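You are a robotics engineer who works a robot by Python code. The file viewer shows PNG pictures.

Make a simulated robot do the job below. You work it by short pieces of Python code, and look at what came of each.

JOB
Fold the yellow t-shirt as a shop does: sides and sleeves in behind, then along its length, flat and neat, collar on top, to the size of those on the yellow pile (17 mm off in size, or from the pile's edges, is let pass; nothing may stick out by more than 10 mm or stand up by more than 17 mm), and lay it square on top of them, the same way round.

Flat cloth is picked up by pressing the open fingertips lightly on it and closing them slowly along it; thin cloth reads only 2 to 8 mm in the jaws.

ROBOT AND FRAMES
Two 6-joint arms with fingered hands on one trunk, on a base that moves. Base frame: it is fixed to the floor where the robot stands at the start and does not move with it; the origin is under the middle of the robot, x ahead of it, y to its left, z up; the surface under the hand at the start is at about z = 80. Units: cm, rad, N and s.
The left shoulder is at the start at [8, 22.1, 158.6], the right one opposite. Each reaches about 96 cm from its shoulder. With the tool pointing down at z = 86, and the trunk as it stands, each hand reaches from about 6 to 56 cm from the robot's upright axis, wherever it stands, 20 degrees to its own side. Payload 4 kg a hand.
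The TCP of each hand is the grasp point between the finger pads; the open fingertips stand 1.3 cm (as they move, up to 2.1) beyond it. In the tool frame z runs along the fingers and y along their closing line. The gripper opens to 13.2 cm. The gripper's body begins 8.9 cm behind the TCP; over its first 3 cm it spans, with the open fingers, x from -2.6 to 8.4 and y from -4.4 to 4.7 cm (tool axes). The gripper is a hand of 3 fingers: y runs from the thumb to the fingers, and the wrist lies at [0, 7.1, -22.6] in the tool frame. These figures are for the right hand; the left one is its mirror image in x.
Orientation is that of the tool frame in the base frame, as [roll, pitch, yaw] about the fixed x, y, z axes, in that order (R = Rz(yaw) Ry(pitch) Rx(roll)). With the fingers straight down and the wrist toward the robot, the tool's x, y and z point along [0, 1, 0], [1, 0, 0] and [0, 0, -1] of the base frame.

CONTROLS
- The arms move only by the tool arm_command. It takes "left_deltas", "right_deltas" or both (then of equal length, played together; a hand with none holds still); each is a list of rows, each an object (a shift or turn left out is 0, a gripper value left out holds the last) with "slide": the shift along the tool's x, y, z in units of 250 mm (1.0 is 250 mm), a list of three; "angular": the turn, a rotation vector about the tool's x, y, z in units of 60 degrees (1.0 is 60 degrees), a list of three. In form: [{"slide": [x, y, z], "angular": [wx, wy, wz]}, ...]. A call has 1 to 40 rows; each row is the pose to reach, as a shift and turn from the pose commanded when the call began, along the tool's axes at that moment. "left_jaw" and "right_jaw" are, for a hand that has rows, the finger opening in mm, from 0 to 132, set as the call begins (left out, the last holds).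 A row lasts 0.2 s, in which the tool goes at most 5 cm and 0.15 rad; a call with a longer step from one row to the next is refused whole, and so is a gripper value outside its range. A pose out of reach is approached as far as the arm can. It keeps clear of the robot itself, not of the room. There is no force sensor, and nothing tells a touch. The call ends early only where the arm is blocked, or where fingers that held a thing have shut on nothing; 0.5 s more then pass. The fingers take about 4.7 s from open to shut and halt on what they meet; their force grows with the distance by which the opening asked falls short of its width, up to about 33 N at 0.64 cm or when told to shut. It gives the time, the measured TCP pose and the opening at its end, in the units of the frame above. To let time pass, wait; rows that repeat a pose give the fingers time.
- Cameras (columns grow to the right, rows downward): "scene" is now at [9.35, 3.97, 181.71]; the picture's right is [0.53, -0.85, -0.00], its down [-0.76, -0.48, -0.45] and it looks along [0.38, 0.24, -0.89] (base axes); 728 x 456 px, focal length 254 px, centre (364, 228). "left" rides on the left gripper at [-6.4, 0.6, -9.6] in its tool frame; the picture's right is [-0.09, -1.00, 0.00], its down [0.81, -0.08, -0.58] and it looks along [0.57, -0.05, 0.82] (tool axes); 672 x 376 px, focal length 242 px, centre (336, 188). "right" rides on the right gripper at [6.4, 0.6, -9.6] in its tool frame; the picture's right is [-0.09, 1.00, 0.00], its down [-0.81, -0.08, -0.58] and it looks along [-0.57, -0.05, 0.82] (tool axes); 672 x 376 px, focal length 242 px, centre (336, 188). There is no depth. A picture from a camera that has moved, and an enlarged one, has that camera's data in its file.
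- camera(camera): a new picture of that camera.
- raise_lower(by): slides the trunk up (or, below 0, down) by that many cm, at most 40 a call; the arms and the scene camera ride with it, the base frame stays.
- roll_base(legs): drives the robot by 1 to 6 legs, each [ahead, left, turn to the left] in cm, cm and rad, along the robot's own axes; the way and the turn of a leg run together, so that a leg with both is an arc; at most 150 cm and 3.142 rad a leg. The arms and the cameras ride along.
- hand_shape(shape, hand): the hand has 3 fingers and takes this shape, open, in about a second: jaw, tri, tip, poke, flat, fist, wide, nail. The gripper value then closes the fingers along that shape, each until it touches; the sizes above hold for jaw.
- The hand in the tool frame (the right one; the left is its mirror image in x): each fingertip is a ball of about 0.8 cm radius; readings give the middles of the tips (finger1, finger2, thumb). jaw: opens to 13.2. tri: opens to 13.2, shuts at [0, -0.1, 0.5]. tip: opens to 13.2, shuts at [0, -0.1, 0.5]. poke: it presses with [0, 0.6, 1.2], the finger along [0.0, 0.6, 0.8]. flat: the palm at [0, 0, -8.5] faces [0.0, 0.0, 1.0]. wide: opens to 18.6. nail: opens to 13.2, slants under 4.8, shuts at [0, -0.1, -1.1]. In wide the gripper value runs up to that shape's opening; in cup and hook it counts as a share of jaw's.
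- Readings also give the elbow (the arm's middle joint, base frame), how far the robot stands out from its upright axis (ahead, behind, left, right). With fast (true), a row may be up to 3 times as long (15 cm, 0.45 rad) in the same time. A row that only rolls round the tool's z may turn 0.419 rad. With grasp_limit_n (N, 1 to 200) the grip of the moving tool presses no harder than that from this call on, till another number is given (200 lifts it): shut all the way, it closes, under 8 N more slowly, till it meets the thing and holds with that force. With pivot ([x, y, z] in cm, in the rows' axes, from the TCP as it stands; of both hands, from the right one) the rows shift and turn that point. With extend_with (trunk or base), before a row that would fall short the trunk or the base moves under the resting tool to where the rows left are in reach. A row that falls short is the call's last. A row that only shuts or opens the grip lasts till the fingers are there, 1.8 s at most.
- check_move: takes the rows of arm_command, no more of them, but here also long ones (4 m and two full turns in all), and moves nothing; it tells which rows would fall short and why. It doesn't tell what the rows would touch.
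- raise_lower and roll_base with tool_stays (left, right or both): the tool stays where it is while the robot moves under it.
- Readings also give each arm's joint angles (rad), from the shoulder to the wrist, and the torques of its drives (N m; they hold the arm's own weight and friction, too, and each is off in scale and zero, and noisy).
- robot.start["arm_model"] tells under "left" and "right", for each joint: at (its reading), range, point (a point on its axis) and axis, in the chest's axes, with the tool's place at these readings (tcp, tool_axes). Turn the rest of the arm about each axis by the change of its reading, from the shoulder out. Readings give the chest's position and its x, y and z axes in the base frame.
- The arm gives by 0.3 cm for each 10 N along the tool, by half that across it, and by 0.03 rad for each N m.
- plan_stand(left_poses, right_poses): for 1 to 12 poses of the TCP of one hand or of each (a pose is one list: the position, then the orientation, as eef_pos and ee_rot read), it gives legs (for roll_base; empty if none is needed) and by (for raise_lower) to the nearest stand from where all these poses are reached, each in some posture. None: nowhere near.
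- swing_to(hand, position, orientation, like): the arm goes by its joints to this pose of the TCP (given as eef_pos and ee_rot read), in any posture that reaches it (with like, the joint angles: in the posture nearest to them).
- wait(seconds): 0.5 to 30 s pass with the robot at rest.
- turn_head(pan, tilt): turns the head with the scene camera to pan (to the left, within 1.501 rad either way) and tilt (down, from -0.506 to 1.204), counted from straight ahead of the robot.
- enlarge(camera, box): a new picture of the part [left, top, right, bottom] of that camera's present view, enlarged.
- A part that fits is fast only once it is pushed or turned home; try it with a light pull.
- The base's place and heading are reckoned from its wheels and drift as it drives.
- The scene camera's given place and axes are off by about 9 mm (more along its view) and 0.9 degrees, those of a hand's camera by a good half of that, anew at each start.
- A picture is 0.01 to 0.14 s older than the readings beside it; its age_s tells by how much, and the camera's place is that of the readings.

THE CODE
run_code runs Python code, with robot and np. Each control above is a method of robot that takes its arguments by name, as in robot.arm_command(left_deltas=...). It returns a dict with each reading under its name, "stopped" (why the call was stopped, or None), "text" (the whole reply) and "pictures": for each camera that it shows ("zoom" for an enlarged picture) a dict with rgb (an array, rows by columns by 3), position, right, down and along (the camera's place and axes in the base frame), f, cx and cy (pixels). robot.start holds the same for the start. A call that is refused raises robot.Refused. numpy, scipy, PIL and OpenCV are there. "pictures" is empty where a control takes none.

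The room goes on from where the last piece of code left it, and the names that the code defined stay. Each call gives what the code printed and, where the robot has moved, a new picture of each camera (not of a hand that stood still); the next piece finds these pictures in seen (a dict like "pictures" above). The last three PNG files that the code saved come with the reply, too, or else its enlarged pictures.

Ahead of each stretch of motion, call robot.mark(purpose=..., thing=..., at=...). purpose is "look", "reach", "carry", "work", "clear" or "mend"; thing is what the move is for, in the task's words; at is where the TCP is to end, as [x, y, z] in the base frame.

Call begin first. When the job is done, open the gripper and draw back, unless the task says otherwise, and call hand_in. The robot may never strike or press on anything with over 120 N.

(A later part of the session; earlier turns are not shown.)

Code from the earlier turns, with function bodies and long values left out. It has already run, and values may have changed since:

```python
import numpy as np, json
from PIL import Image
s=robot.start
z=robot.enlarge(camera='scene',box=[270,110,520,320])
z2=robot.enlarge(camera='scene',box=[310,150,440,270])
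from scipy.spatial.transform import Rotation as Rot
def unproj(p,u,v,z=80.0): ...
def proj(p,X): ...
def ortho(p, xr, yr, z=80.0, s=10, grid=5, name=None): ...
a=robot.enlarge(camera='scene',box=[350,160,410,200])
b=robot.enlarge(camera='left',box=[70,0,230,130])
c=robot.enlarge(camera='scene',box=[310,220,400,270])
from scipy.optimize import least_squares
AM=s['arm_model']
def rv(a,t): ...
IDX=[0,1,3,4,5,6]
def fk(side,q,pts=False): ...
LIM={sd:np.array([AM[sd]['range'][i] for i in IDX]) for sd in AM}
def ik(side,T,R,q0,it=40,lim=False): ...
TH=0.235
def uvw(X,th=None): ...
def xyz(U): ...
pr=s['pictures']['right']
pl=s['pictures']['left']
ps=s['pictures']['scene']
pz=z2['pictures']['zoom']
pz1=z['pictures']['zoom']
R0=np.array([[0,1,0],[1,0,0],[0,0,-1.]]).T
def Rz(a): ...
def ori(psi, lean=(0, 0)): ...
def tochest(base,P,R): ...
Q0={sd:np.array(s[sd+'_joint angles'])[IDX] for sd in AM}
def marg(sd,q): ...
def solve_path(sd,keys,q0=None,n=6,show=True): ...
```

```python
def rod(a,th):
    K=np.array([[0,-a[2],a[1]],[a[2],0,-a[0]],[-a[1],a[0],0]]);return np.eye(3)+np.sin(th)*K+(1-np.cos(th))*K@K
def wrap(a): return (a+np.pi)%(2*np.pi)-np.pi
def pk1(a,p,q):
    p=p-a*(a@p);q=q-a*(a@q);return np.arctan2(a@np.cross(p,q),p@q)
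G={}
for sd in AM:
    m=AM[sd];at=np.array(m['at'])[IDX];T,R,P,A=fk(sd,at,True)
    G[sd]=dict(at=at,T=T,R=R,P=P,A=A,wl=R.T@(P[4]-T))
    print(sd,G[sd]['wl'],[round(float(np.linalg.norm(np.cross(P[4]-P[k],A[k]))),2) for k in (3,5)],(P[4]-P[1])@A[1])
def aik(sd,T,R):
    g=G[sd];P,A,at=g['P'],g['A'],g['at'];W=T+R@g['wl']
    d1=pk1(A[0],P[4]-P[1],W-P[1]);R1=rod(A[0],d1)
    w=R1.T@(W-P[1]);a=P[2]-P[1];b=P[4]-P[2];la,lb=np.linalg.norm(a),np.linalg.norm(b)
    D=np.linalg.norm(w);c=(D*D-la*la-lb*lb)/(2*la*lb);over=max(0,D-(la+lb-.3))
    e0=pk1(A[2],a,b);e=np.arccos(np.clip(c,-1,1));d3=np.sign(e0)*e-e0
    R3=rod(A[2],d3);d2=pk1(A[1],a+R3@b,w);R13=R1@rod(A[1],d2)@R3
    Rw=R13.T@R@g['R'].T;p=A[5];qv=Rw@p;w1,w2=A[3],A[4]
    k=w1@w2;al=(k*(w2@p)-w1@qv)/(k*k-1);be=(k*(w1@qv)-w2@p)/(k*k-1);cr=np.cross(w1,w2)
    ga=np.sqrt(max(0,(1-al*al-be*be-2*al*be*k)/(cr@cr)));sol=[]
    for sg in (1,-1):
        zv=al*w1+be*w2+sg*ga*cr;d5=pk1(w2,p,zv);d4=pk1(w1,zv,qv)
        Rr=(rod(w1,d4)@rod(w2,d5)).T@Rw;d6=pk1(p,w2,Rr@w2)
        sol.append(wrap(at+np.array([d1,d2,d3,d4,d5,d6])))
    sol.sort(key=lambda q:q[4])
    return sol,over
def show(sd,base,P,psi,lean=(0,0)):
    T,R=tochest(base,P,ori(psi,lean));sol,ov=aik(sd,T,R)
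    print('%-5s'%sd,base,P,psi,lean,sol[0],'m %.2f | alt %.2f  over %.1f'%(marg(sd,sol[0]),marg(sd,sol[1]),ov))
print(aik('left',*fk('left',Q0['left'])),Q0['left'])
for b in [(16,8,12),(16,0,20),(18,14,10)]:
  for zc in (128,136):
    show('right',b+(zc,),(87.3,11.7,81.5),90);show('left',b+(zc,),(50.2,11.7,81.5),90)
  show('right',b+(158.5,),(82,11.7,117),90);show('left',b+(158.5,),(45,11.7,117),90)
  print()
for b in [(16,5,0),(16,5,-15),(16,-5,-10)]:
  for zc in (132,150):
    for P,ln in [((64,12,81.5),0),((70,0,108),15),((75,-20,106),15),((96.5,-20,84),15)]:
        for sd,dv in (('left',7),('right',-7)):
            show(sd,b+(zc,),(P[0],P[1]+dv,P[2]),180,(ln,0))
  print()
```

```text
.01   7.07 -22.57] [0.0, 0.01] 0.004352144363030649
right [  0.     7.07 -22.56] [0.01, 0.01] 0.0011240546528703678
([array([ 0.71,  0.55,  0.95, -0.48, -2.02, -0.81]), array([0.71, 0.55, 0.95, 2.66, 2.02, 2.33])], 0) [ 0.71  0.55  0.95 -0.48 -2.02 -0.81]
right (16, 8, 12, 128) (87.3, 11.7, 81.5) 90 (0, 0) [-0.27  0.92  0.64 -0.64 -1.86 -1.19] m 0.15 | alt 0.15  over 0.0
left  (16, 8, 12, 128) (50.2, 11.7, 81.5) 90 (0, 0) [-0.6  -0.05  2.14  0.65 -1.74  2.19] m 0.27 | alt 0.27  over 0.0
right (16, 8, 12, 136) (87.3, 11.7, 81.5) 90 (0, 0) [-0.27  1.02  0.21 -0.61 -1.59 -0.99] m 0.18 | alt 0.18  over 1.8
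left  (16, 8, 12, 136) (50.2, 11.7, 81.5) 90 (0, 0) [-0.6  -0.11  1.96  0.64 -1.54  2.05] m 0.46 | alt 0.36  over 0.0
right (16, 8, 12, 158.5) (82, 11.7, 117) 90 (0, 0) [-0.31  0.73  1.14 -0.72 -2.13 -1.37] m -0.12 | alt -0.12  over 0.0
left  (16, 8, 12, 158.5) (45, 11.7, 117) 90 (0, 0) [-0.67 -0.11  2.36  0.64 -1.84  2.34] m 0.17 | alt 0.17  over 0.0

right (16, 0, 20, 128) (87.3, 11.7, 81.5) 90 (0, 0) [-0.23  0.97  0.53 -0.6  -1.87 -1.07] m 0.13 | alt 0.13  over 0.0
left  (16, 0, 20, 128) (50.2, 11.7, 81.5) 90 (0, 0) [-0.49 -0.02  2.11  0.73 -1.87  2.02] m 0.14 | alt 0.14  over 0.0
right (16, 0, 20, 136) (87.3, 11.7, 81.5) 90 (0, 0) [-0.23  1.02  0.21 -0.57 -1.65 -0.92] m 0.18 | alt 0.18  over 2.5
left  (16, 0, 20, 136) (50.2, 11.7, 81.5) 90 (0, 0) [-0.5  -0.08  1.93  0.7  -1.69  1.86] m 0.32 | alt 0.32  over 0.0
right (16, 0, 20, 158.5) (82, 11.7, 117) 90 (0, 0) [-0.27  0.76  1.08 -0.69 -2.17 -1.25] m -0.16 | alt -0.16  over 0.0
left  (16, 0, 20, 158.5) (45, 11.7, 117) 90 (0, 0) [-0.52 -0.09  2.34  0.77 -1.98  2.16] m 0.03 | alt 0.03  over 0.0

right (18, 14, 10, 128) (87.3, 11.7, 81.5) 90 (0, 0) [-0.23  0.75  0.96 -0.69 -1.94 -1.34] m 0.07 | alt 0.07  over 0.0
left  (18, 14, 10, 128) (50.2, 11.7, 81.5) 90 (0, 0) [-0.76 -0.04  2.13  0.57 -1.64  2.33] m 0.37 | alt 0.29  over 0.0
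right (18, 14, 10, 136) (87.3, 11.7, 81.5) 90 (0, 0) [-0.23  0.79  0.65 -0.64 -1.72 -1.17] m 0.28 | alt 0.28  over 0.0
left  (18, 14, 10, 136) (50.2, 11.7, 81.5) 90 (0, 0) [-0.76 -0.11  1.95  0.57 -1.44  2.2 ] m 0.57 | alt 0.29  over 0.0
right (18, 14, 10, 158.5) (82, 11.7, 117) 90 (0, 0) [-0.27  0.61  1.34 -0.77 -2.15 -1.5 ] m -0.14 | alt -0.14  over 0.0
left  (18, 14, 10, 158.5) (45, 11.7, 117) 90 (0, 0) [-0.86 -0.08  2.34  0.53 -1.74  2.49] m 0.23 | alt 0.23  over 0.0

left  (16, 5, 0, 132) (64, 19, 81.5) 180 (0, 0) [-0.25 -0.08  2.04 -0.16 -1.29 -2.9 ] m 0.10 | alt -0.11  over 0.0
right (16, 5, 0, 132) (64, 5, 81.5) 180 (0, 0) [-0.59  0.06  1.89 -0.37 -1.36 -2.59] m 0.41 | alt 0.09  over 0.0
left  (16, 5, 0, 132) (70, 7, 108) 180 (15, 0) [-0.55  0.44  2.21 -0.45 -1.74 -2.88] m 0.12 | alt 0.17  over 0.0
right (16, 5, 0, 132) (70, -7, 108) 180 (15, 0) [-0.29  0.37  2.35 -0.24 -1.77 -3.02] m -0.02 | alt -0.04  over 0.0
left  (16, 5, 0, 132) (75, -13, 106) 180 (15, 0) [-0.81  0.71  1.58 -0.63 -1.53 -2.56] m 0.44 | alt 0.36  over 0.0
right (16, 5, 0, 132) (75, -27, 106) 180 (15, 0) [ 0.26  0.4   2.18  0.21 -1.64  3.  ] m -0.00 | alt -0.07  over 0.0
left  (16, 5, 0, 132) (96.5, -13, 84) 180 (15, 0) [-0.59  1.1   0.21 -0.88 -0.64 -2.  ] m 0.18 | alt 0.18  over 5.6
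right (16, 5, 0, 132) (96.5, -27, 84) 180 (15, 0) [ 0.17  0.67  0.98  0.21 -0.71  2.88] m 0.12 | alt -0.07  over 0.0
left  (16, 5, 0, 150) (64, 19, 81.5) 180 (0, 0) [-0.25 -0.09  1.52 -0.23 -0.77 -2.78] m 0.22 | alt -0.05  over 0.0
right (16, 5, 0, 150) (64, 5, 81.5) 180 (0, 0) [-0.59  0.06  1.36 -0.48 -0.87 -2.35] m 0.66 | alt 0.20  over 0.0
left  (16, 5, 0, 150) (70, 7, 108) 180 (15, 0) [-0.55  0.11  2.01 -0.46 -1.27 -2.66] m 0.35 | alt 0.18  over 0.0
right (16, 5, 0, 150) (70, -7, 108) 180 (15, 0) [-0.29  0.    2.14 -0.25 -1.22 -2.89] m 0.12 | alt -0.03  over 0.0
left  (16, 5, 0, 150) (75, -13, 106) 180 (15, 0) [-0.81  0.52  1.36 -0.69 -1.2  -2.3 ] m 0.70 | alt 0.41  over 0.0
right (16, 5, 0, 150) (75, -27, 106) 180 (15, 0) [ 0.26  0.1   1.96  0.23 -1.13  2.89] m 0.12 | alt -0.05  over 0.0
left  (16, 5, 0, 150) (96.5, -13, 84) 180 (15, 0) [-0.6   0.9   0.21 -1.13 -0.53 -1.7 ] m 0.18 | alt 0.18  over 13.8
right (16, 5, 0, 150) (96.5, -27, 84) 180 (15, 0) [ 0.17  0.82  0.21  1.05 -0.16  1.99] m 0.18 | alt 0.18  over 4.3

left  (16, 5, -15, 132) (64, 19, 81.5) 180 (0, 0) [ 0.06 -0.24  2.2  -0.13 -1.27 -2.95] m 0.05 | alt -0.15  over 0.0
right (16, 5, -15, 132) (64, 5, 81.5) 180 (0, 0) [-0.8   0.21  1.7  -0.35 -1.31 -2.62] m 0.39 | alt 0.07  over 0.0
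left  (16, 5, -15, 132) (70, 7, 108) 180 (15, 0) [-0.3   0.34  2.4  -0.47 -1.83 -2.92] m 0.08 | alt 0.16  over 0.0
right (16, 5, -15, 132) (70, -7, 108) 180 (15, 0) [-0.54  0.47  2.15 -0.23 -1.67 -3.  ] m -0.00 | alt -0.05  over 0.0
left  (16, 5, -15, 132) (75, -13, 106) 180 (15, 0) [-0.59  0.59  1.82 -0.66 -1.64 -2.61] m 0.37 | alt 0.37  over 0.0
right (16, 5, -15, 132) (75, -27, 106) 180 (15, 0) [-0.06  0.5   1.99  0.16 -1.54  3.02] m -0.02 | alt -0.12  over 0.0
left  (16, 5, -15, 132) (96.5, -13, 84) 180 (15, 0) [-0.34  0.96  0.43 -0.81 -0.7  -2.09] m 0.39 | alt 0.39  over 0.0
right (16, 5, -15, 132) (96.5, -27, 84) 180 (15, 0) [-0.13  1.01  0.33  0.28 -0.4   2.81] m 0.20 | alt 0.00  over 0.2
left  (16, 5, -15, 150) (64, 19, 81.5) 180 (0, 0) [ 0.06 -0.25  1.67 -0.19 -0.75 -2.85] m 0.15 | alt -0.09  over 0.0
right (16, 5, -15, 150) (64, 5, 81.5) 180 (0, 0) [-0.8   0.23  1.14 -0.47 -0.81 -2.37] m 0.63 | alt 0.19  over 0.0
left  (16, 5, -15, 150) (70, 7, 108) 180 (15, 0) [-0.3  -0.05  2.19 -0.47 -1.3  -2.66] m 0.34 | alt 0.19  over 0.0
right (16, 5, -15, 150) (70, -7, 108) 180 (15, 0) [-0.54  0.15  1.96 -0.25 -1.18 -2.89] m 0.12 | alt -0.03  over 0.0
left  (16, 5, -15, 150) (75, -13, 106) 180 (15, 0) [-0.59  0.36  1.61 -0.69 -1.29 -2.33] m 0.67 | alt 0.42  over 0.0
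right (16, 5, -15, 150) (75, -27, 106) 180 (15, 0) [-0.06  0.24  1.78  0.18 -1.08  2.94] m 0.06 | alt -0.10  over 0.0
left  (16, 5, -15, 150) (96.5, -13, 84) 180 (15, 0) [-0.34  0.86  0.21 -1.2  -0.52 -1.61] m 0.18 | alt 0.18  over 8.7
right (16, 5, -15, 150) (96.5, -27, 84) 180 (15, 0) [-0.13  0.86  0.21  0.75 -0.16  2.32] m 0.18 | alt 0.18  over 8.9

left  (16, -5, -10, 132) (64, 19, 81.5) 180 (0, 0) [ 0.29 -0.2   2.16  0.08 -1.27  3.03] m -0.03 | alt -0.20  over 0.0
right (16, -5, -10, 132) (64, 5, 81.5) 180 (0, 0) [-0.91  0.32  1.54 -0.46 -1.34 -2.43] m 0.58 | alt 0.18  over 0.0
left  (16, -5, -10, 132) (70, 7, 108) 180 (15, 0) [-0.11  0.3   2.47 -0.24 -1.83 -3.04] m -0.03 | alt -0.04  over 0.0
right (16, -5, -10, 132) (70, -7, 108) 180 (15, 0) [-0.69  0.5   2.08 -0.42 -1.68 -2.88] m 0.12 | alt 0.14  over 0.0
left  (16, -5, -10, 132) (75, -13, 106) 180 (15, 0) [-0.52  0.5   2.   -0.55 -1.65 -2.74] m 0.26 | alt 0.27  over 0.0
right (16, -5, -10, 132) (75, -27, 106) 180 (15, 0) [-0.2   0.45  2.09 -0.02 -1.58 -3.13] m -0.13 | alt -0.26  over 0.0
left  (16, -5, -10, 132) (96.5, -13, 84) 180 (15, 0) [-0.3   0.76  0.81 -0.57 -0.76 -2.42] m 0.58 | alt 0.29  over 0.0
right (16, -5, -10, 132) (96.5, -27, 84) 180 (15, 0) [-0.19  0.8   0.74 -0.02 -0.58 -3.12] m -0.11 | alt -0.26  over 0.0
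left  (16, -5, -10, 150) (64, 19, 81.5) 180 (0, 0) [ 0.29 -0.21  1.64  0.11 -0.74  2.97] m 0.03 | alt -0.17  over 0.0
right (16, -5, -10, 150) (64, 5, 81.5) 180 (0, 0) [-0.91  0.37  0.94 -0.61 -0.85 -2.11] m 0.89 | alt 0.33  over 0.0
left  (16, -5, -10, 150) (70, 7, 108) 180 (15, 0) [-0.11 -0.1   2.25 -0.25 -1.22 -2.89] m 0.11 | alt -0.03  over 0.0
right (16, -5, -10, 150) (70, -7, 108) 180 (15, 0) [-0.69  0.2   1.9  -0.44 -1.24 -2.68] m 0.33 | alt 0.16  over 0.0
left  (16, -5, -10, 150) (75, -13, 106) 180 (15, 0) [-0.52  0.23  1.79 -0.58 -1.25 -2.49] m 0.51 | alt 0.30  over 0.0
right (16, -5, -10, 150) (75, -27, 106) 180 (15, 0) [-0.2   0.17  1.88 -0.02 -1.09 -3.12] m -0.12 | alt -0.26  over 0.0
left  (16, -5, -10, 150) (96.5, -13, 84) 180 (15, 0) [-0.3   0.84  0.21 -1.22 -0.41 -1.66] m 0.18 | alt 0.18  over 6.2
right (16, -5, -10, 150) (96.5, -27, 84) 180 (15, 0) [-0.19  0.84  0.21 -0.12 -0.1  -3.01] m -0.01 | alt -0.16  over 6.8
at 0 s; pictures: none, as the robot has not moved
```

```python
from scipy.optimize import minimize
PP=np.array([0,-.05,.55])
def hand_pose(P,psi,beta=0,gam=0):
    # P pinch point (table axes); beta: fingers lean toward tool +y side; gam: toward tool +x side
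    R=Rz(np.radians(psi))@R0@rod(np.array([1.,0,0]),-np.radians(beta))@rod(np.array([0,1.,0]),np.radians(gam))
    return np.array(P,float)-R@PP,R
def joints(sd,base,T,R):
    sol,ov=aik(sd,*tochest(base,T,R));return sol[0],ov
def pair(c,phi,half,z):
    d=np.array([np.cos(np.radians(phi)),-np.sin(np.radians(phi))])
    return {'right':np.r_[np.array(c)+half*d,z],'left':np.r_[np.array(c)-half*d,z]}
def best(sd,base,P,psi,b0=0,need=.08):
    bst=None
    for g in sorted(range(-45,46,5),key=abs):
        for b in sorted(range(-30,75,5),key=lambda b:abs(b-b0)):
            q,ov=joints(sd,base,*hand_pose(P,psi,b,g))
            if ov==0 and marg(sd,q)>need: return b,g,q
    return None
for base,c in [((16,10,10,158),(66,12)),((16,10,0,158),(68,10))]:
    print(base,c)
    for phi in range(0,181,20):
        pp=pair(c,phi,18.5,116)
        print(phi,*[(sd,best(sd,base,pp[sd],90-phi)) for sd in ('right','left')])
print('end of lay')
for base in [(16,10,10),(16,10,0),(16,10,-10)]:
  for zc in (130,140,150):
    for b in (30,45):
      print(base,zc,b,*[(sd,joints(sd,base+(zc,),*hand_pose((u,14,81.8),-90,b))) for sd,u in (('right',46),('left',83))])
```

```text
(16, 10, 10, 158) (66, 12)
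0 ('right', (45, 0, array([-0.01,  0.6 ,  1.32,  0.09, -1.9 , -1.35]))) ('left', (0, 0, array([-0.66, -0.05,  2.3 ,  0.63, -1.83,  2.35])))
20 ('right', (55, 0, array([ 0.14,  0.39,  1.6 ,  0.25, -1.88, -1.1 ]))) ('left', (0, -15, array([-0.42, -0.19,  2.41,  0.78, -1.92,  1.77])))
40 ('right', (55, 0, array([ 0.2 ,  0.2 ,  1.87,  0.21, -1.9 , -0.81]))) ('left', (65, -10, array([-1.04, -0.25,  2.27, -0.47, -1.91,  1.42])))
60 ('right', (55, 0, array([ 0.21, -0.01,  2.13,  0.14, -1.89, -0.5 ]))) ('left', (60, 0, array([-0.72, -0.25,  2.32, -0.32, -1.88,  0.95])))
80 ('right', (55, 0, array([ 0.13, -0.22,  2.33,  0.03, -1.86, -0.11]))) ('left', (55, 0, array([-0.38, -0.17,  2.29, -0.1 , -1.87,  0.34])))
100 ('right', (55, 0, array([-0.13, -0.38,  2.46, -0.13, -1.84,  0.43]))) ('left', (55, 0, array([-0.19, -0.01,  2.13,  0.04, -1.86, -0.14])))
120 ('right', (60, 0, array([-0.6 , -0.42,  2.44, -0.36, -1.9 ,  1.16]))) ('left', (55, 0, array([-0.13,  0.18,  1.89,  0.15, -1.85, -0.51])))
140 ('right', (55, 15, array([-0.86, -0.43,  2.47, -0.31, -1.92,  1.58]))) ('left', (50, 0, array([-0.16,  0.42,  1.57,  0.14, -1.89, -0.83])))
160 ('right', (-15, 10, array([ 0.06, -0.36,  2.48,  1.07, -1.93,  1.8 ]))) ('left', (35, 0, array([-0.31,  0.72,  1.16, -0.08, -1.92, -1.11])))
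180 ('right', (0, 0, array([-0.47, -0.21,  2.46,  0.55, -1.75,  2.46]))) ('left', (10, 0, array([-0.54,  1.06,  0.53, -0.49, -1.76, -1.26])))
(16, 10, 0, 158) (68, 10)
0 ('right', (0, 0, array([-0.43,  1.06,  0.5 , -0.65, -1.84, -1.22]))) ('left', (0, 0, array([-0.54, -0.08,  2.34,  0.6 , -1.8 ,  2.39])))
20 ('right', (45, 0, array([-0.08,  0.59,  1.33,  0.08, -1.89, -1.11]))) ('left', (0, -15, array([-0.3 , -0.24,  2.45,  0.76, -1.89,  1.8 ])))
40 ('right', (50, 0, array([ 0.  ,  0.37,  1.65,  0.14, -1.92, -0.82]))) ('left', (70, -10, array([-1.  , -0.27,  2.23, -0.57, -1.92,  1.51])))
60 ('right', (55, 0, array([ 0.04,  0.13,  1.96,  0.14, -1.87, -0.51]))) ('left', (60, 0, array([-0.62, -0.29,  2.34, -0.33, -1.89,  1.01])))
80 ('right', (55, 0, array([-0.03, -0.07,  2.19,  0.04, -1.87, -0.13]))) ('left', (55, 0, array([-0.25, -0.22,  2.33, -0.11, -1.87,  0.38])))
100 ('right', (55, 0, array([-0.23, -0.22,  2.33, -0.11, -1.87,  0.36]))) ('left', (55, 0, array([-0.05, -0.07,  2.18,  0.04, -1.86, -0.11])))
120 ('right', (60, 0, array([-0.6 , -0.3 ,  2.35, -0.33, -1.89,  1.  ]))) ('left', (55, 0, array([ 0.03,  0.13,  1.96,  0.14, -1.86, -0.49])))
140 ('right', (70, 10, array([-0.99, -0.29,  2.24, -0.57, -1.92,  1.5 ]))) ('left', (50, 0, array([-0.01,  0.37,  1.65,  0.14, -1.91, -0.81])))
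160 ('right', (0, 15, array([-0.28, -0.24,  2.46,  0.76, -1.9 ,  1.79]))) ('left', (40, 0, array([-0.12,  0.63,  1.3 ,  0.  , -1.92, -1.1 ])))
180 ('right', (0, 0, array([-0.52, -0.09,  2.35,  0.61, -1.81,  2.38]))) ('left', (0, 0, array([-0.44,  1.08,  0.45, -0.64, -1.82, -1.2 ])))
end of lay
(16, 10, 10) 130 30 ('right', (array([-0.84, -0.03,  2.09,  0.1 , -1.92,  2.63]), 0)) ('left', (array([-0.39,  0.82,  0.8 , -0.17, -1.66, -1.36]), 0))
(16, 10, 10) 130 45 ('right', (array([-0.92,  0.08,  1.9 , -0.04, -2.06,  2.65]), 0)) ('left', (array([-0.3 ,  0.78,  0.81,  0.09, -1.58, -1.44]), 0))
(16, 10, 10) 140 30 ('right', (array([-0.84, -0.09,  1.86,  0.09, -1.62,  2.6 ]), 0)) ('left', (array([-0.39,  0.97,  0.21, -0.18, -1.23, -1.29]), np.float64(1.404370380055738)))
(16, 10, 10) 140 45 ('right', (array([-0.92,  0.04,  1.65, -0.04, -1.77,  2.66]), 0)) ('left', (array([-0.3 ,  0.94,  0.21,  0.1 , -1.14, -1.48]), np.float64(1.587672309845317)))
(16, 10, 10) 150 30 ('right', (array([-0.84, -0.08,  1.55,  0.1 , -1.33,  2.57]), 0)) ('left', (array([-0.4 ,  0.86,  0.21, -0.19, -1.12, -1.27]), np.float64(6.639386799070209)))
(16, 10, 10) 150 45 ('right', (array([-0.92,  0.08,  1.31, -0.04, -1.47,  2.67]), 0)) ('left', (array([-0.3 ,  0.83,  0.21,  0.1 , -1.04, -1.49]), np.float64(7.089782877912299)))
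(16, 10, 0) 130 30 ('right', (array([-0.96,  0.06,  1.99,  0.11, -1.91,  2.57]), 0)) ('left', (array([-0.22,  0.66,  1.1 , -0.17, -1.79, -1.39]), 0))
(16, 10, 0) 130 45 ('right', (array([-1.04,  0.17,  1.79, -0.05, -2.04,  2.59]), 0)) ('left', (array([-0.12,  0.62,  1.1 ,  0.09, -1.71, -1.44]), 0))
(16, 10, 0) 140 30 ('right', (array([-0.96, -0.  ,  1.76,  0.1 , -1.62,  2.54]), 0)) ('left', (array([-0.22,  0.69,  0.74, -0.17, -1.48, -1.33]), 0))
(16, 10, 0) 140 45 ('right', (array([-1.04,  0.13,  1.54, -0.04, -1.75,  2.6 ]), 0)) ('left', (array([-0.12,  0.67,  0.71,  0.09, -1.38, -1.47]), 0))
(16, 10, 0) 150 30 ('right', (array([-0.96,  0.02,  1.45,  0.1 , -1.33,  2.51]), 0)) ('left', (array([-0.22,  0.83,  0.21, -0.19, -1.09, -1.26]), np.float64(3.2794928005010746)))
(16, 10, 0) 150 45 ('right', (array([-1.04,  0.18,  1.19, -0.04, -1.44,  2.62]), 0)) ('left', (array([-0.12,  0.8 ,  0.21,  0.11, -1.  , -1.51]), np.float64(3.833104091384101)))
(16, 10, -10) 130 30 ('right', (array([-1.07,  0.14,  1.89,  0.12, -1.9 ,  2.51]), 0)) ('left', (array([-0.03,  0.53,  1.31, -0.18, -1.88, -1.42]), 0))
(16, 10, -10) 130 45 ('right', (array([-1.15,  0.24,  1.69, -0.05, -2.01,  2.53]), 0)) ('left', (array([ 0.08,  0.5 ,  1.31,  0.09, -1.79, -1.45]), 0))
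(16, 10, -10) 140 30 ('right', (array([-1.07,  0.08,  1.66,  0.11, -1.61,  2.48]), 0)) ('left', (array([-0.03,  0.52,  1.03, -0.17, -1.59, -1.37]), 0))
(16, 10, -10) 140 45 ('right', (array([-1.15,  0.21,  1.44, -0.05, -1.72,  2.54]), 0)) ('left', (array([ 0.08,  0.5 ,  1.  ,  0.09, -1.5 , -1.48]), 0))
(16, 10, -10) 150 30 ('right', (array([-1.07,  0.11,  1.34,  0.11, -1.32,  2.45]), 0)) ('left', (array([-0.03,  0.72,  0.37, -0.19, -1.13, -1.29]), np.float64(0.0798947965511303)))
(16, 10, -10) 150 45 ('right', (array([-1.15,  0.27,  1.06, -0.05, -1.41,  2.56]), 0)) ('left', (array([ 0.08,  0.76,  0.21,  0.11, -0.97, -1.53]), np.float64(0.8000003981956212)))
at 0 s; pictures: none, as the robot has not moved
```

```python
TH=0.246
LAST=dict(s)
def upd(r):
    global LAST
    LAST=r
    if r.get('stopped'): print('STOPPED',r['stopped'])
    return r
def base_now():
    x,y,h=LAST['robot x, y, heading'];U=uvw([x,y,0]);return (U[0],U[1],np.degrees(h-TH),LAST['chest position'][2])
def drive(u,v,hd,**k):
    x,y,h=LAST['robot x, y, heading'];X=xyz([u,v,0]);dt=TH+np.radians(hd)-h
    d=Rz(-(h+dt/2))@np.array([X[0]-x,X[1]-y,0]);d*=1 if abs(dt)<1e-6 else (dt/2)/np.sin(dt/2)
    return upd(robot.roll_base(legs=[[float(d[0]),float(d[1]),float(dt)]],**k))
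robot.mark(purpose='reach',thing='yellow t-shirt',at=[float(a) for a in xyz([87.5,11,81.5])])
r=drive(19.3,12,0);print(r['text']);print(base_now())
r=upd(robot.turn_head(pan=-0.1,tilt=1.0));print(r['text'])
```

```text
time_s: 2.5
left_eef_pos: [43.24, 84.81, 99.72]
left_ee_rot: [-3.14, 0.0, 1.824]
left_finger_gap: 13.18
left_shape: jaw
left_fingertips: [[-1.13, 7.38, 0.55], [1.19, 7.34, 0.51], [0.06, -7.46, 0.42]]
left_joint angles: [0.712, 0.548, 0.0, 0.955, -0.485, -2.018, -0.81]
left_joint torques: [0.46, 17.69, -0.26, 5.68, -0.43, -0.15, 0.49]
left_elbow: [30.6, 58.5, 128.6]
right_eef_pos: [69.88, 32.26, 99.82]
right_ee_rot: [-3.14, 0.003, 1.826]
right_finger_gap: 13.18
right_shape: jaw
right_fingertips: [[1.19, 7.35, 0.54], [-1.24, 7.36, 0.59], [0.0, -7.47, 0.42]]
right_joint angles: [-0.403, 0.714, 0.0, 0.668, 0.283, -2.023, 0.443]
right_joint torques: [-0.13, 27.33, -0.25, 3.84, 0.28, -0.31, 0.08]
right_elbow: [50.5, 13.7, 132.7]
trunk travel left (down, up): [-83.8, 0.2]
robot x, y, heading: [15.35, 16.35, 0.253]
stands out: [70.0, 29.0, 65.0, 31.0]
chest position: [15.86, 16.62, 158.57]
chest axes: [[0.9676, 0.2526, -0.0027], [-0.2526, 0.9676, -0.0013], [0.0023, 0.002, 1.0]]
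head pan, tilt: [0.564, 1.103]
(np.float64(18.86953292357668), np.float64(12.119642207839952), np.float64(0.40107045659157664), 158.57)
time_s: 4.0
left_eef_pos: [43.25, 84.85, 99.67]
left_ee_rot: [-3.14, 0.0, 1.824]
left_finger_gap: 13.18
left_shape: jaw
left_fingertips: [[-1.13, 7.38, 0.55], [1.19, 7.34, 0.51], [0.06, -7.46, 0.42]]
left_joint angles: [0.712, 0.55, 0.0, 0.951, -0.485, -2.016, -0.81]
left_joint torques: [0.4, 16.88, -0.34, 6.1, -0.42, -0.34, 0.45]
left_elbow: [30.6, 58.5, 128.6]
right_eef_pos: [69.9, 32.33, 99.81]
right_ee_rot: [-3.138, 0.003, 1.826]
right_finger_gap: 13.18
right_shape: jaw
right_fingertips: [[1.19, 7.35, 0.54], [-1.24, 7.36, 0.59], [0.0, -7.47, 0.42]]
right_joint angles: [-0.405, 0.717, 0.0, 0.663, 0.283, -2.019, 0.443]
right_joint torques: [0.1, 26.21, -0.2, 4.2, 0.3, -0.44, 0.08]
right_elbow: [50.5, 13.8, 132.8]
trunk travel left (down, up): [-83.8, 0.2]
robot x, y, heading: [15.34, 16.33, 0.253]
stands out: [70.0, 29.0, 65.0, 31.0]
chest position: [15.87, 16.66, 158.57]
chest axes: [[0.9676, 0.2526, -0.003], [-0.2526, 0.9676, -0.0017], [0.0024, 0.0024, 1.0]]
head pan, tilt: [-0.099, 0.998]
at 4 s; pictures: scene, right, left
```

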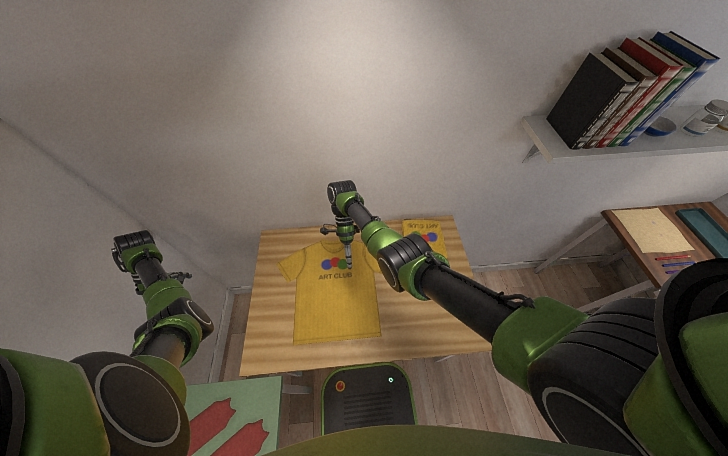

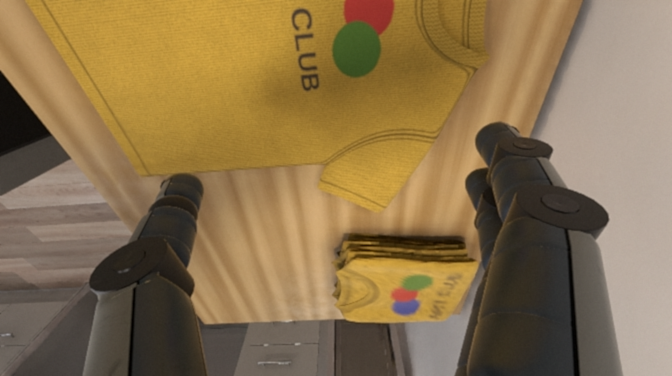

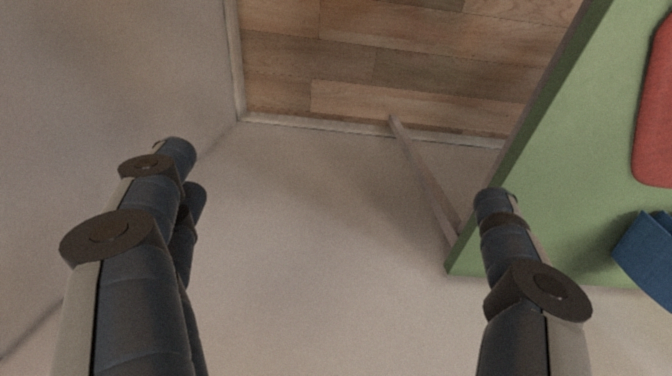

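```python
V1={k:dict(v) for k,v in seen.items()};R1=dict(LAST)
def zoom(cam,box,name=None):
    p=robot.enlarge(camera=cam,box=box)['pictures']['zoom']
    if name: Image.fromarray(p['rgb']).save(name)
    return p
zr1=zoom('right',[320,215,500,335],'a.png')
zs1=zoom('scene',[385,205,475,275],'b.png')
zs1b=zoom('scene',[230,200,500,385],'c.png')
```

```text
at 4 s; pictures: a.png, b.png, c.png
```

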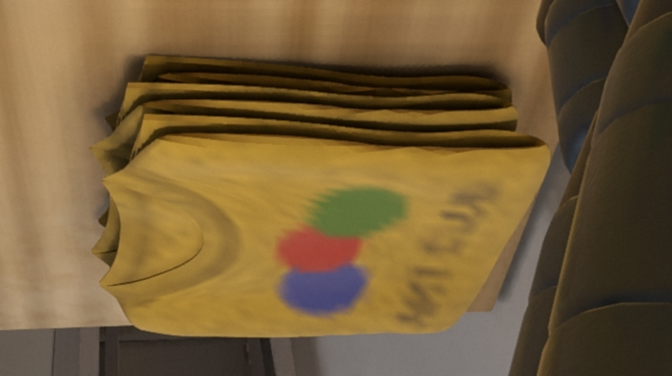

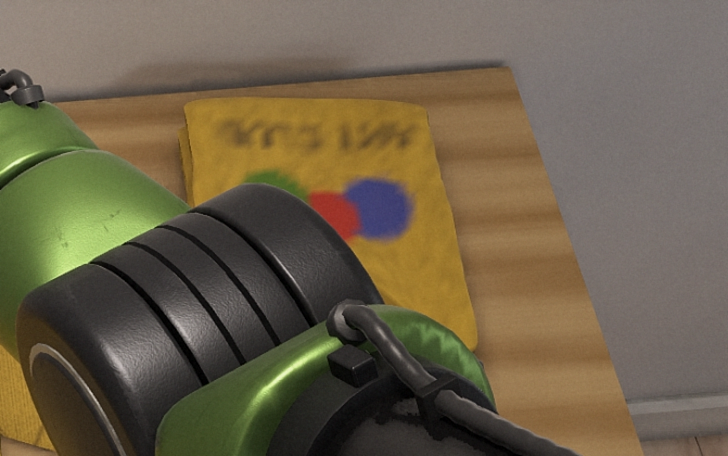

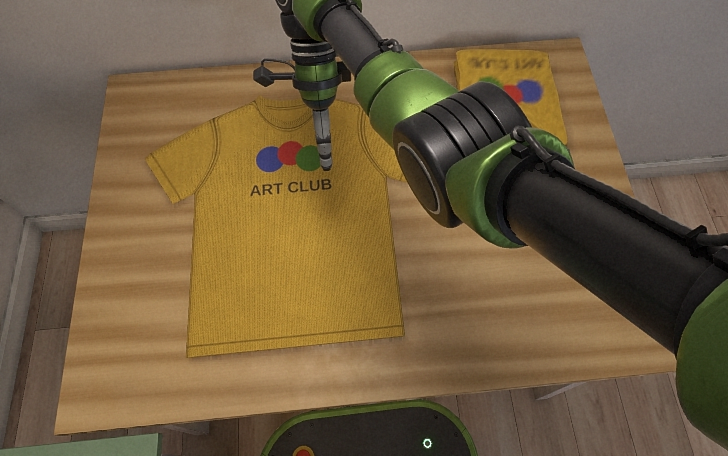

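```python
def tcam(p):
    q=dict(p)
    for k in ('position','right','down','along'): q[k]=uvw(np.array(p[k],float))
    return q
def ray(p,u,v):
    d=np.array(p['along'])+np.array(p['right'])*(u-p['cx'])/p['f']+np.array(p['down'])*(v-p['cy'])/p['f']
    return np.array(p['position']),d/np.linalg.norm(d)
def tri(*obs):
    A=np.zeros((3,3));b=np.zeros(3);rs=[ray(tcam(p),u,v) for p,u,v in obs]
    for o,d in rs:
        M=np.eye(3)-np.outer(d,d);A+=M;b+=M@o
    X=np.linalg.solve(A,b)
    return X,np.array([np.linalg.norm(np.cross(X-o,d)) for o,d in rs])
def U(p,u,v,z=80.2): return unproj(tcam(p),u,v,z)
# first right-hand enlargement of the pile (box 440,0,672,200): rebuild its camera from the start picture
print('blue',tri((zr1,321,289),(pr,657,111),(zs1,378,209)))
print('blue r-r',tri((zr1,321,289),(pr,657,111)))
print('collar pt L',tri((zr1,102,180),(pr,533,37)))
print('neck bottom',tri((zr1,203,240),(pr,593,75)))
print('far-left corner',tri((zr1,549,147),(zs1,186,102)))
print('far-right corner',tri((zr1,452,326),(zs1,426,106)))
print('tbl NR',tri((V1['right'],206,324),(pr,297,257)))
print('shirt green',tri((V1['right'],356,49),(pz,380,167),(zs1b,308,159)))
print('hemR',tri((V1['right'],139,176),(pz,413,418),(zs1b,404,336)))
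for n,p in dict(hemR=(139,176),pitR=(324,163),slRlo=(319,188),slRhi=(381,212),shR=(436,139),nkR=(487,60)).items(): print('right cam',n,U(V1['right'],*p))
for n,p in dict(hemR=(404,336),hemL=(187,357),pitL=(195,197),slLlo=(174,204),slLhi=(145,159),shL=(214,117),nkL=(259,96),FL=(107,75),FR=(579,38),NL=(54,435)).items(): print('scene',n,U(zs1b,*p))
for p in [(545,270),(475,268),(232,290)]: print('wall',U(V1['scene'],*p,0))
print('wall zoom',U(zs1b,40,232,0),U(zs1b,650,178,0))
for zz in (84,85): ortho(tcam(zs1),(68,104),(-40,0),z=zz,s=16,name='p%d.png'%zz)
ortho(tcam(zr1),(68,104),(-40,0),z=84.5,s=16,name='pr.png')
```

```text
blue (array([ 84.86, -23.77,  85.54]), array([0.41, 0.07, 0.37]))
blue r-r (array([ 85.11, -23.89,  85.53]), array([0.22, 0.22]))
collar pt L (array([ 73.07, -13.08,  85.13]), array([0.2, 0.2]))
neck bottom (array([ 78.19, -17.95,  85.71]), array([0.24, 0.24]))
far-left corner (array([ 95.2 , -12.33,  84.99]), array([0.46, 0.46]))
far-right corner (array([ 93.29, -29.26,  85.29]), array([0.56, 0.56]))
tbl NR (array([ 38.96, -38.02,  80.27]), array([0.29, 0.29]))
shirt green (array([78.19, 16.94, 78.88]), array([0.63, 0.73, 0.35]))
hemR (array([46.69,  3.7 , 80.29]), array([0.74, 0.62, 0.22]))
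right cam hemR [46.47  4.4  80.2 ]
right cam pitR [73.1   4.37 80.2 ]
right cam slRlo [71.89  0.23 80.2 ]
right cam slRhi [81.14 -5.22 80.2 ]
right cam shR [87.91  6.71 80.2 ]
right cam nkR [91.94 15.51 80.2 ]
scene hemR [46.59  3.5  80.2 ]
scene hemL [46.57 36.24 80.2 ]
scene pitL [71.83 36.39 80.2 ]
scene slLlo [70.89 39.89 80.2 ]
scene slLhi [79.76 45.61 80.2 ]
scene shL [87.17 33.73 80.2 ]
scene nkL [90.94 25.44 80.2 ]
scene FL [98.21 54.58 80.2 ]
scene FR [ 98.77 -38.44  80.2 ]
scene NL [38.05 54.31 80.2 ]
wall [  95.68 -134.91    0.  ]
wall [102.08 -81.54   0.  ]
wall [100.88 102.63   0.  ]
wall zoom [ 97.61 100.91   0.  ] [ 98.26 -85.05   0.  ]
at 4 s; pictures: p84.png, p85.png, pr.png
```

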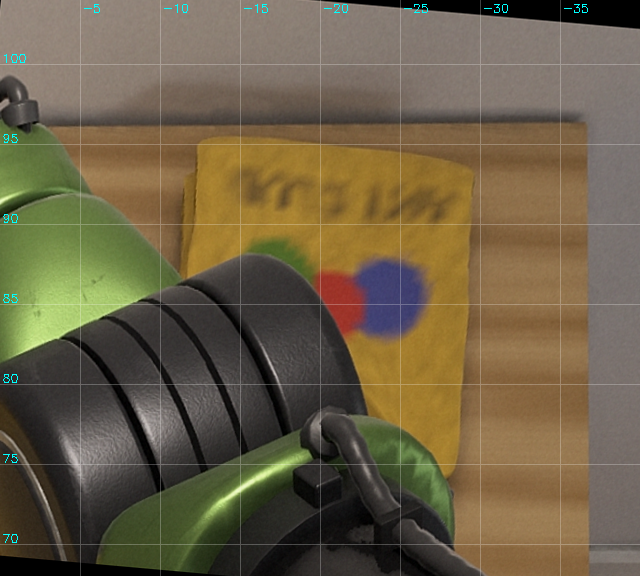

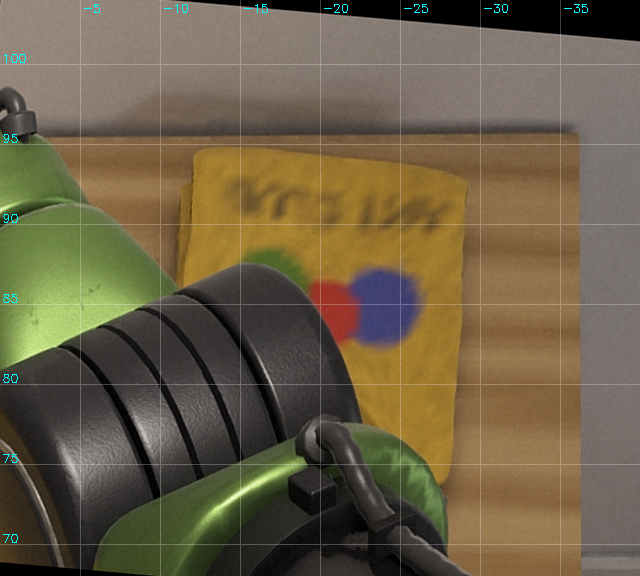

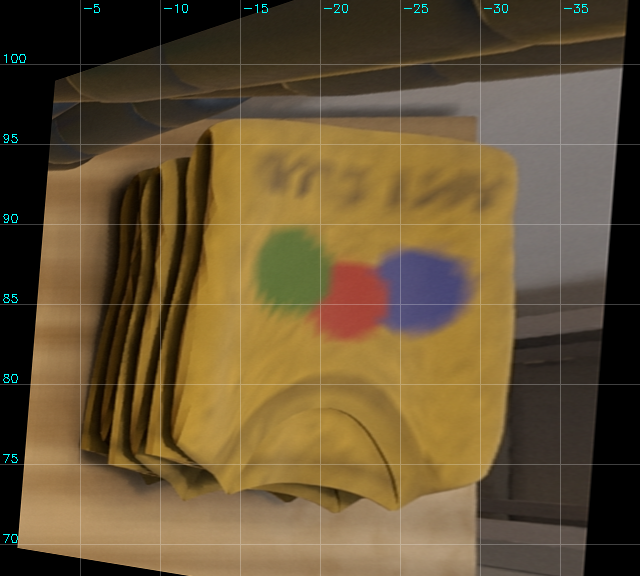

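```python
from scipy.interpolate import PchipInterpolator
def meas(sd):
    return uvw(np.array(LAST[sd+'_eef_pos'],float)),Rz(-TH)@Rot.from_euler('xyz',LAST[sd+'_ee_rot']).as_matrix()
def params(T,R):
    P=T+R@PP
    f=lambda x:Rot.from_matrix(hand_pose(P,*x)[1].T@R).as_rotvec()
    y=R[:,1];r=least_squares(f,[np.degrees(np.arctan2(y[1],y[0])),0,0]);return np.r_[P,r.x]
CMD={}
def sync(*sds):
    for sd in sds or ('left','right'): CMD[sd]=meas(sd)
def rows_for(sd,poses):
    T0,Rr=CMD[sd]
    return [dict(slide=[float(a) for a in Rr.T@(T-T0)/25],angular=[float(a) for a in Rot.from_matrix(Rr.T@R).as_rotvec()/np.radians(60)]) for T,R in poses]
def spline(keys,n,ts=None,ease=True):
    K=np.array(keys,float);ts=np.linspace(0,1,len(K)) if ts is None else np.array(ts,float)
    t=np.linspace(0,1,n+1)[1:]
    if ease: t=t-0.6*np.sin(2*np.pi*t)/(2*np.pi)
    return PchipInterpolator(ts,K,axis=0)(t)
def toposes(V): return [hand_pose(v[:3],*v[3:6]) for v in V]
def audit(paths,base=None,verbose=False):
    base=base or base_now()
    for sd,V in paths.items():
        ps=toposes(V);J=[joints(sd,base,*p) for p in ps];Q=np.array([j[0] for j in J])
        al=[CMD[sd]]+ps
        st=max(np.linalg.norm(a[0]-b[0]) for a,b in zip(al,al[1:]));sa=max(np.linalg.norm(Rot.from_matrix(a[1].T@b[1]).as_rotvec()) for a,b in zip(al,al[1:]))
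        M=np.array([marg(sd,q) for q in Q])
        print(sd,'n',len(V),'step %.2f cm %.3f rad'%(st,sa),'min marg %.2f at %d'%(M.min(),M.argmin()),'over %.1f'%max(j[1] for j in J),'dq %.2f'%(np.abs(np.diff(Q,axis=0)).max() if len(Q)>1 else 0),'end',Q[-1])
        if verbose: print(np.c_[V,Q,M])
def check(paths):
    r=robot.check_move(**{sd+'_deltas':rows_for(sd,toposes(V)) for sd,V in paths.items()});print(r['text']);return r
def go(paths,jaw=None,**k):
    a={sd+'_deltas':rows_for(sd,toposes(V)) for sd,V in paths.items()}
    if jaw is not None:
        for sd in paths: a[sd+'_jaw']=float(jaw[sd] if isinstance(jaw,dict) else jaw)
    r=upd(robot.arm_command(**a,**k))
    for sd,V in paths.items(): CMD[sd]=toposes(V[-1:])[0]
    return r
def state():
    for sd in ('left','right'):
        print(sd,'pinch',params(*meas(sd)),'cmd',params(*CMD[sd]),'gap',LAST[sd+'_finger_gap'],'\n    tips',LAST[sd+'_fingertips'],'tq',LAST[sd+'_joint torques'],'q',LAST[sd+'_joint angles'])
    print('base',np.array(base_now()),'t',LAST['time_s'])
sync();state()
r0=params(*CMD['right']);l0=params(*CMD['left'])
n=20
PA={'right':spline([r0,[79,13.5,103,45,12,0],[84.5,12.5,109,78,8,0],[87.5,11.85,115,90,0,0]],n),
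    'left':spline([l0,[59,54,101,32,20,0],[54,32,107,72,10,0],[49.1,11.85,115,90,0,0]],n)}
audit(PA,verbose=True);check(PA)
```

```text
left pinch [62.56 71.76 99.12  0.41 -0.09  0.  ] cmd [62.56 71.76 99.12  0.41 -0.09  0.  ] gap 13.18 
    tips [[-1.13, 7.38, 0.55], [1.19, 7.34, 0.51], [0.06, -7.46, 0.42]] tq [0.4, 16.88, -0.34, 6.1, -0.42, -0.34, 0.45] q [0.712, 0.55, 0.0, 0.951, -0.485, -2.016, -0.81]
right pinch [75.62 14.33 99.26  0.53 -0.21 -0.17] cmd [75.62 14.33 99.26  0.53 -0.21 -0.17] gap 13.18 
    tips [[1.19, 7.35, 0.54], [-1.24, 7.36, 0.59], [0.0, -7.47, 0.42]] tq [0.1, 26.21, -0.2, 4.2, 0.3, -0.44, 0.08] q [-0.405, 0.717, 0.0, 0.663, 0.283, -2.019, 0.443]
base [ 18.85  12.1    0.4  158.57] t 4.0
right n 20 step 2.12 cm 0.157 rad min marg -0.06 at 5 over 0.0 dq 0.18 end [-0.44  0.93  0.7  -0.66 -1.91 -1.27]
[[ 75.76  14.29  99.43   3.59   1.03  -0.16  -0.41   0.72   0.65   0.24  -2.01   0.39  -0.01]
 [ 75.94  14.23  99.63   7.05   2.39  -0.14  -0.42   0.7    0.7    0.2   -2.03   0.33  -0.02]
 [ 76.18  14.16  99.89  11.24   3.99  -0.12  -0.42   0.68   0.75   0.15  -2.05   0.26  -0.04]
 [ 76.51  14.08 100.26  16.42   5.87  -0.09  -0.43   0.65   0.82   0.09  -2.06   0.17  -0.05]
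 [ 76.95  13.97 100.74  22.67   7.94  -0.06  -0.43   0.63   0.88   0.03  -2.07   0.05  -0.06]
 [ 77.53  13.83 101.38  29.9    9.95  -0.03  -0.43   0.61   0.94  -0.05  -2.07  -0.09  -0.06]
 [ 78.26  13.66 102.18  37.87  11.49  -0.01  -0.43   0.6    0.98  -0.12  -2.06  -0.25  -0.06]
 [ 79.14  13.47 103.15  46.2   11.99   0.    -0.43   0.61   0.98  -0.19  -2.05  -0.42  -0.04]
 [ 80.33  13.24 104.37  55.1   11.59   0.    -0.42   0.64   0.96  -0.27  -2.03  -0.6   -0.02]
 [ 81.79  12.98 105.83  64.04  10.67   0.    -0.42   0.69   0.92  -0.35  -2.    -0.78   0.01]
 [ 83.23  12.74 107.36  71.81   9.44   0.    -0.41   0.74   0.87  -0.42  -1.96  -0.93   0.05]
 [ 84.37  12.53 108.81  77.42   8.17   0.    -0.41   0.78   0.83  -0.47  -1.93  -1.03   0.07]
 [ 85.19  12.36 110.09  81.15   6.92   0.    -0.41   0.82   0.81  -0.51  -1.92  -1.1    0.09]
 [ 85.86  12.22 111.23  84.2    5.59   0.    -0.42   0.84   0.78  -0.55  -1.91  -1.16   0.1 ]
 [ 86.38  12.11 112.22  86.48   4.28   0.    -0.42   0.87   0.76  -0.58  -1.9   -1.2    0.1 ]
 [ 86.77  12.03 113.03  88.03   3.11   0.    -0.42   0.89   0.75  -0.6   -1.9   -1.23   0.11]
 [ 87.04  11.96 113.69  88.99   2.11   0.    -0.43   0.9    0.74  -0.62  -1.9   -1.25   0.11]
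 [ 87.24  11.92 114.21  89.55   1.29   0.    -0.43   0.91   0.72  -0.64  -1.9   -1.26   0.11]
 [ 87.39  11.88 114.63  89.85   0.61   0.    -0.43   0.93   0.71  -0.65  -1.9   -1.26   0.1 ]
 [ 87.5   11.85 115.    90.     0.     0.    -0.44   0.93   0.7   -0.66  -1.91  -1.27   0.1 ]]
left n 20 step 5.80 cm 0.193 rad min marg -0.19 at 9 over 0.0 dq 0.39 end [-0.62 -0.17  2.37  0.57 -1.72  2.41]
[[ 62.38  70.79  99.13   2.11   2.03   0.     0.71   0.51   1.02  -0.45  -2.03  -0.78  -0.02]
 [ 62.17  69.66  99.17   4.1    4.35   0.     0.71   0.45   1.11  -0.41  -2.05  -0.75  -0.05]
 [ 61.9   68.24  99.24   6.61   7.05   0.     0.71   0.39   1.22  -0.36  -2.07  -0.7   -0.07]
 [ 61.54  66.39  99.39   9.87  10.17   0.     0.7    0.31   1.34  -0.3   -2.1   -0.63  -0.09]
 [ 61.08  64.03  99.63  14.07  13.54   0.     0.69   0.23   1.47  -0.23  -2.11  -0.53  -0.11]
 [ 60.48  61.08  99.99  19.32  16.77   0.     0.66   0.13   1.61  -0.15  -2.13  -0.39  -0.12]
 [ 59.74  57.52 100.49  25.69  19.2    0.     0.61   0.03   1.74  -0.07  -2.14  -0.19  -0.13]
 [ 58.87  53.37 101.1   33.14  19.98   0.     0.52  -0.05   1.86   0.02  -2.15   0.06  -0.15]
 [ 57.81  48.53 102.08  42.55  18.81   0.     0.41  -0.12   1.95   0.14  -2.18   0.39  -0.18]
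 [ 56.6   43.17 103.5   53.31  16.25   0.     0.28  -0.17   2.04   0.3   -2.19   0.78  -0.19]
 [ 55.34  37.73 105.15  63.47  13.12   0.     0.15  -0.2    2.12   0.46  -2.16   1.16  -0.15]
 [ 54.16  32.67 106.78  71.18  10.33   0.     0.02  -0.23   2.19   0.56  -2.09   1.46  -0.08]
 [ 53.1   28.2  108.29  76.4    8.18   0.    -0.1   -0.24   2.24   0.62  -2.01   1.7    0.  ]
 [ 52.16  24.28 109.72  80.66   6.28   0.    -0.22  -0.25   2.29   0.64  -1.93   1.89   0.08]
 [ 51.36  20.96 111.03  83.91   4.64   0.    -0.33  -0.24   2.32   0.63  -1.86   2.04   0.14]
 [ 50.69  18.25 112.15  86.23   3.28   0.    -0.42  -0.23   2.34   0.62  -1.81   2.16   0.19]
 [ 50.16  16.09 113.08  87.79   2.18   0.    -0.48  -0.22   2.35   0.61  -1.78   2.25   0.21]
 [ 49.74  14.4  113.83  88.83   1.32   0.    -0.54  -0.2    2.36   0.59  -1.75   2.32   0.2 ]
 [ 49.4   13.04 114.45  89.51   0.61   0.    -0.58  -0.19   2.37   0.58  -1.74   2.37   0.2 ]
 [ 49.1   11.85 115.    90.     0.     0.    -0.62  -0.17   2.37   0.57  -1.72   2.41   0.19]]
left hand would fall short: row 1, 2, 3, 4, 5, 6, 7, 8, 9, 10, 11, 12, 13, 14, 15, 16, 17, 18, 19, 20 (row 1: joint 5 at its end (1 is at the shoulder); short by 0.8 cm and 0.035 rad; another posture of the arm reaches the last pose; with extend_with the robot looks for a place from which the rows are in reach)
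right hand would fall short: row 2, 3, 4, 5, 6, 7, 8, 9, 10, 11, 12 (row 2: joint 5 at its end (1 is at the shoulder); short by 0.4 cm and 0.07 rad; another posture of the arm reaches the last pose; with extend_with the robot looks for a place from which the rows are in reach)
left fingertips at the last pose, as now bent (base frame): [[44.0, 30.8, 115.2], [41.7, 30.3, 115.2], [46.4, 16.1, 115.3]]
right fingertips at the last pose, as now bent (base frame): [[78.8, 39.5, 115.2], [81.2, 40.1, 115.2], [83.6, 25.4, 115.3]]
at 4 s; pictures: scene
```

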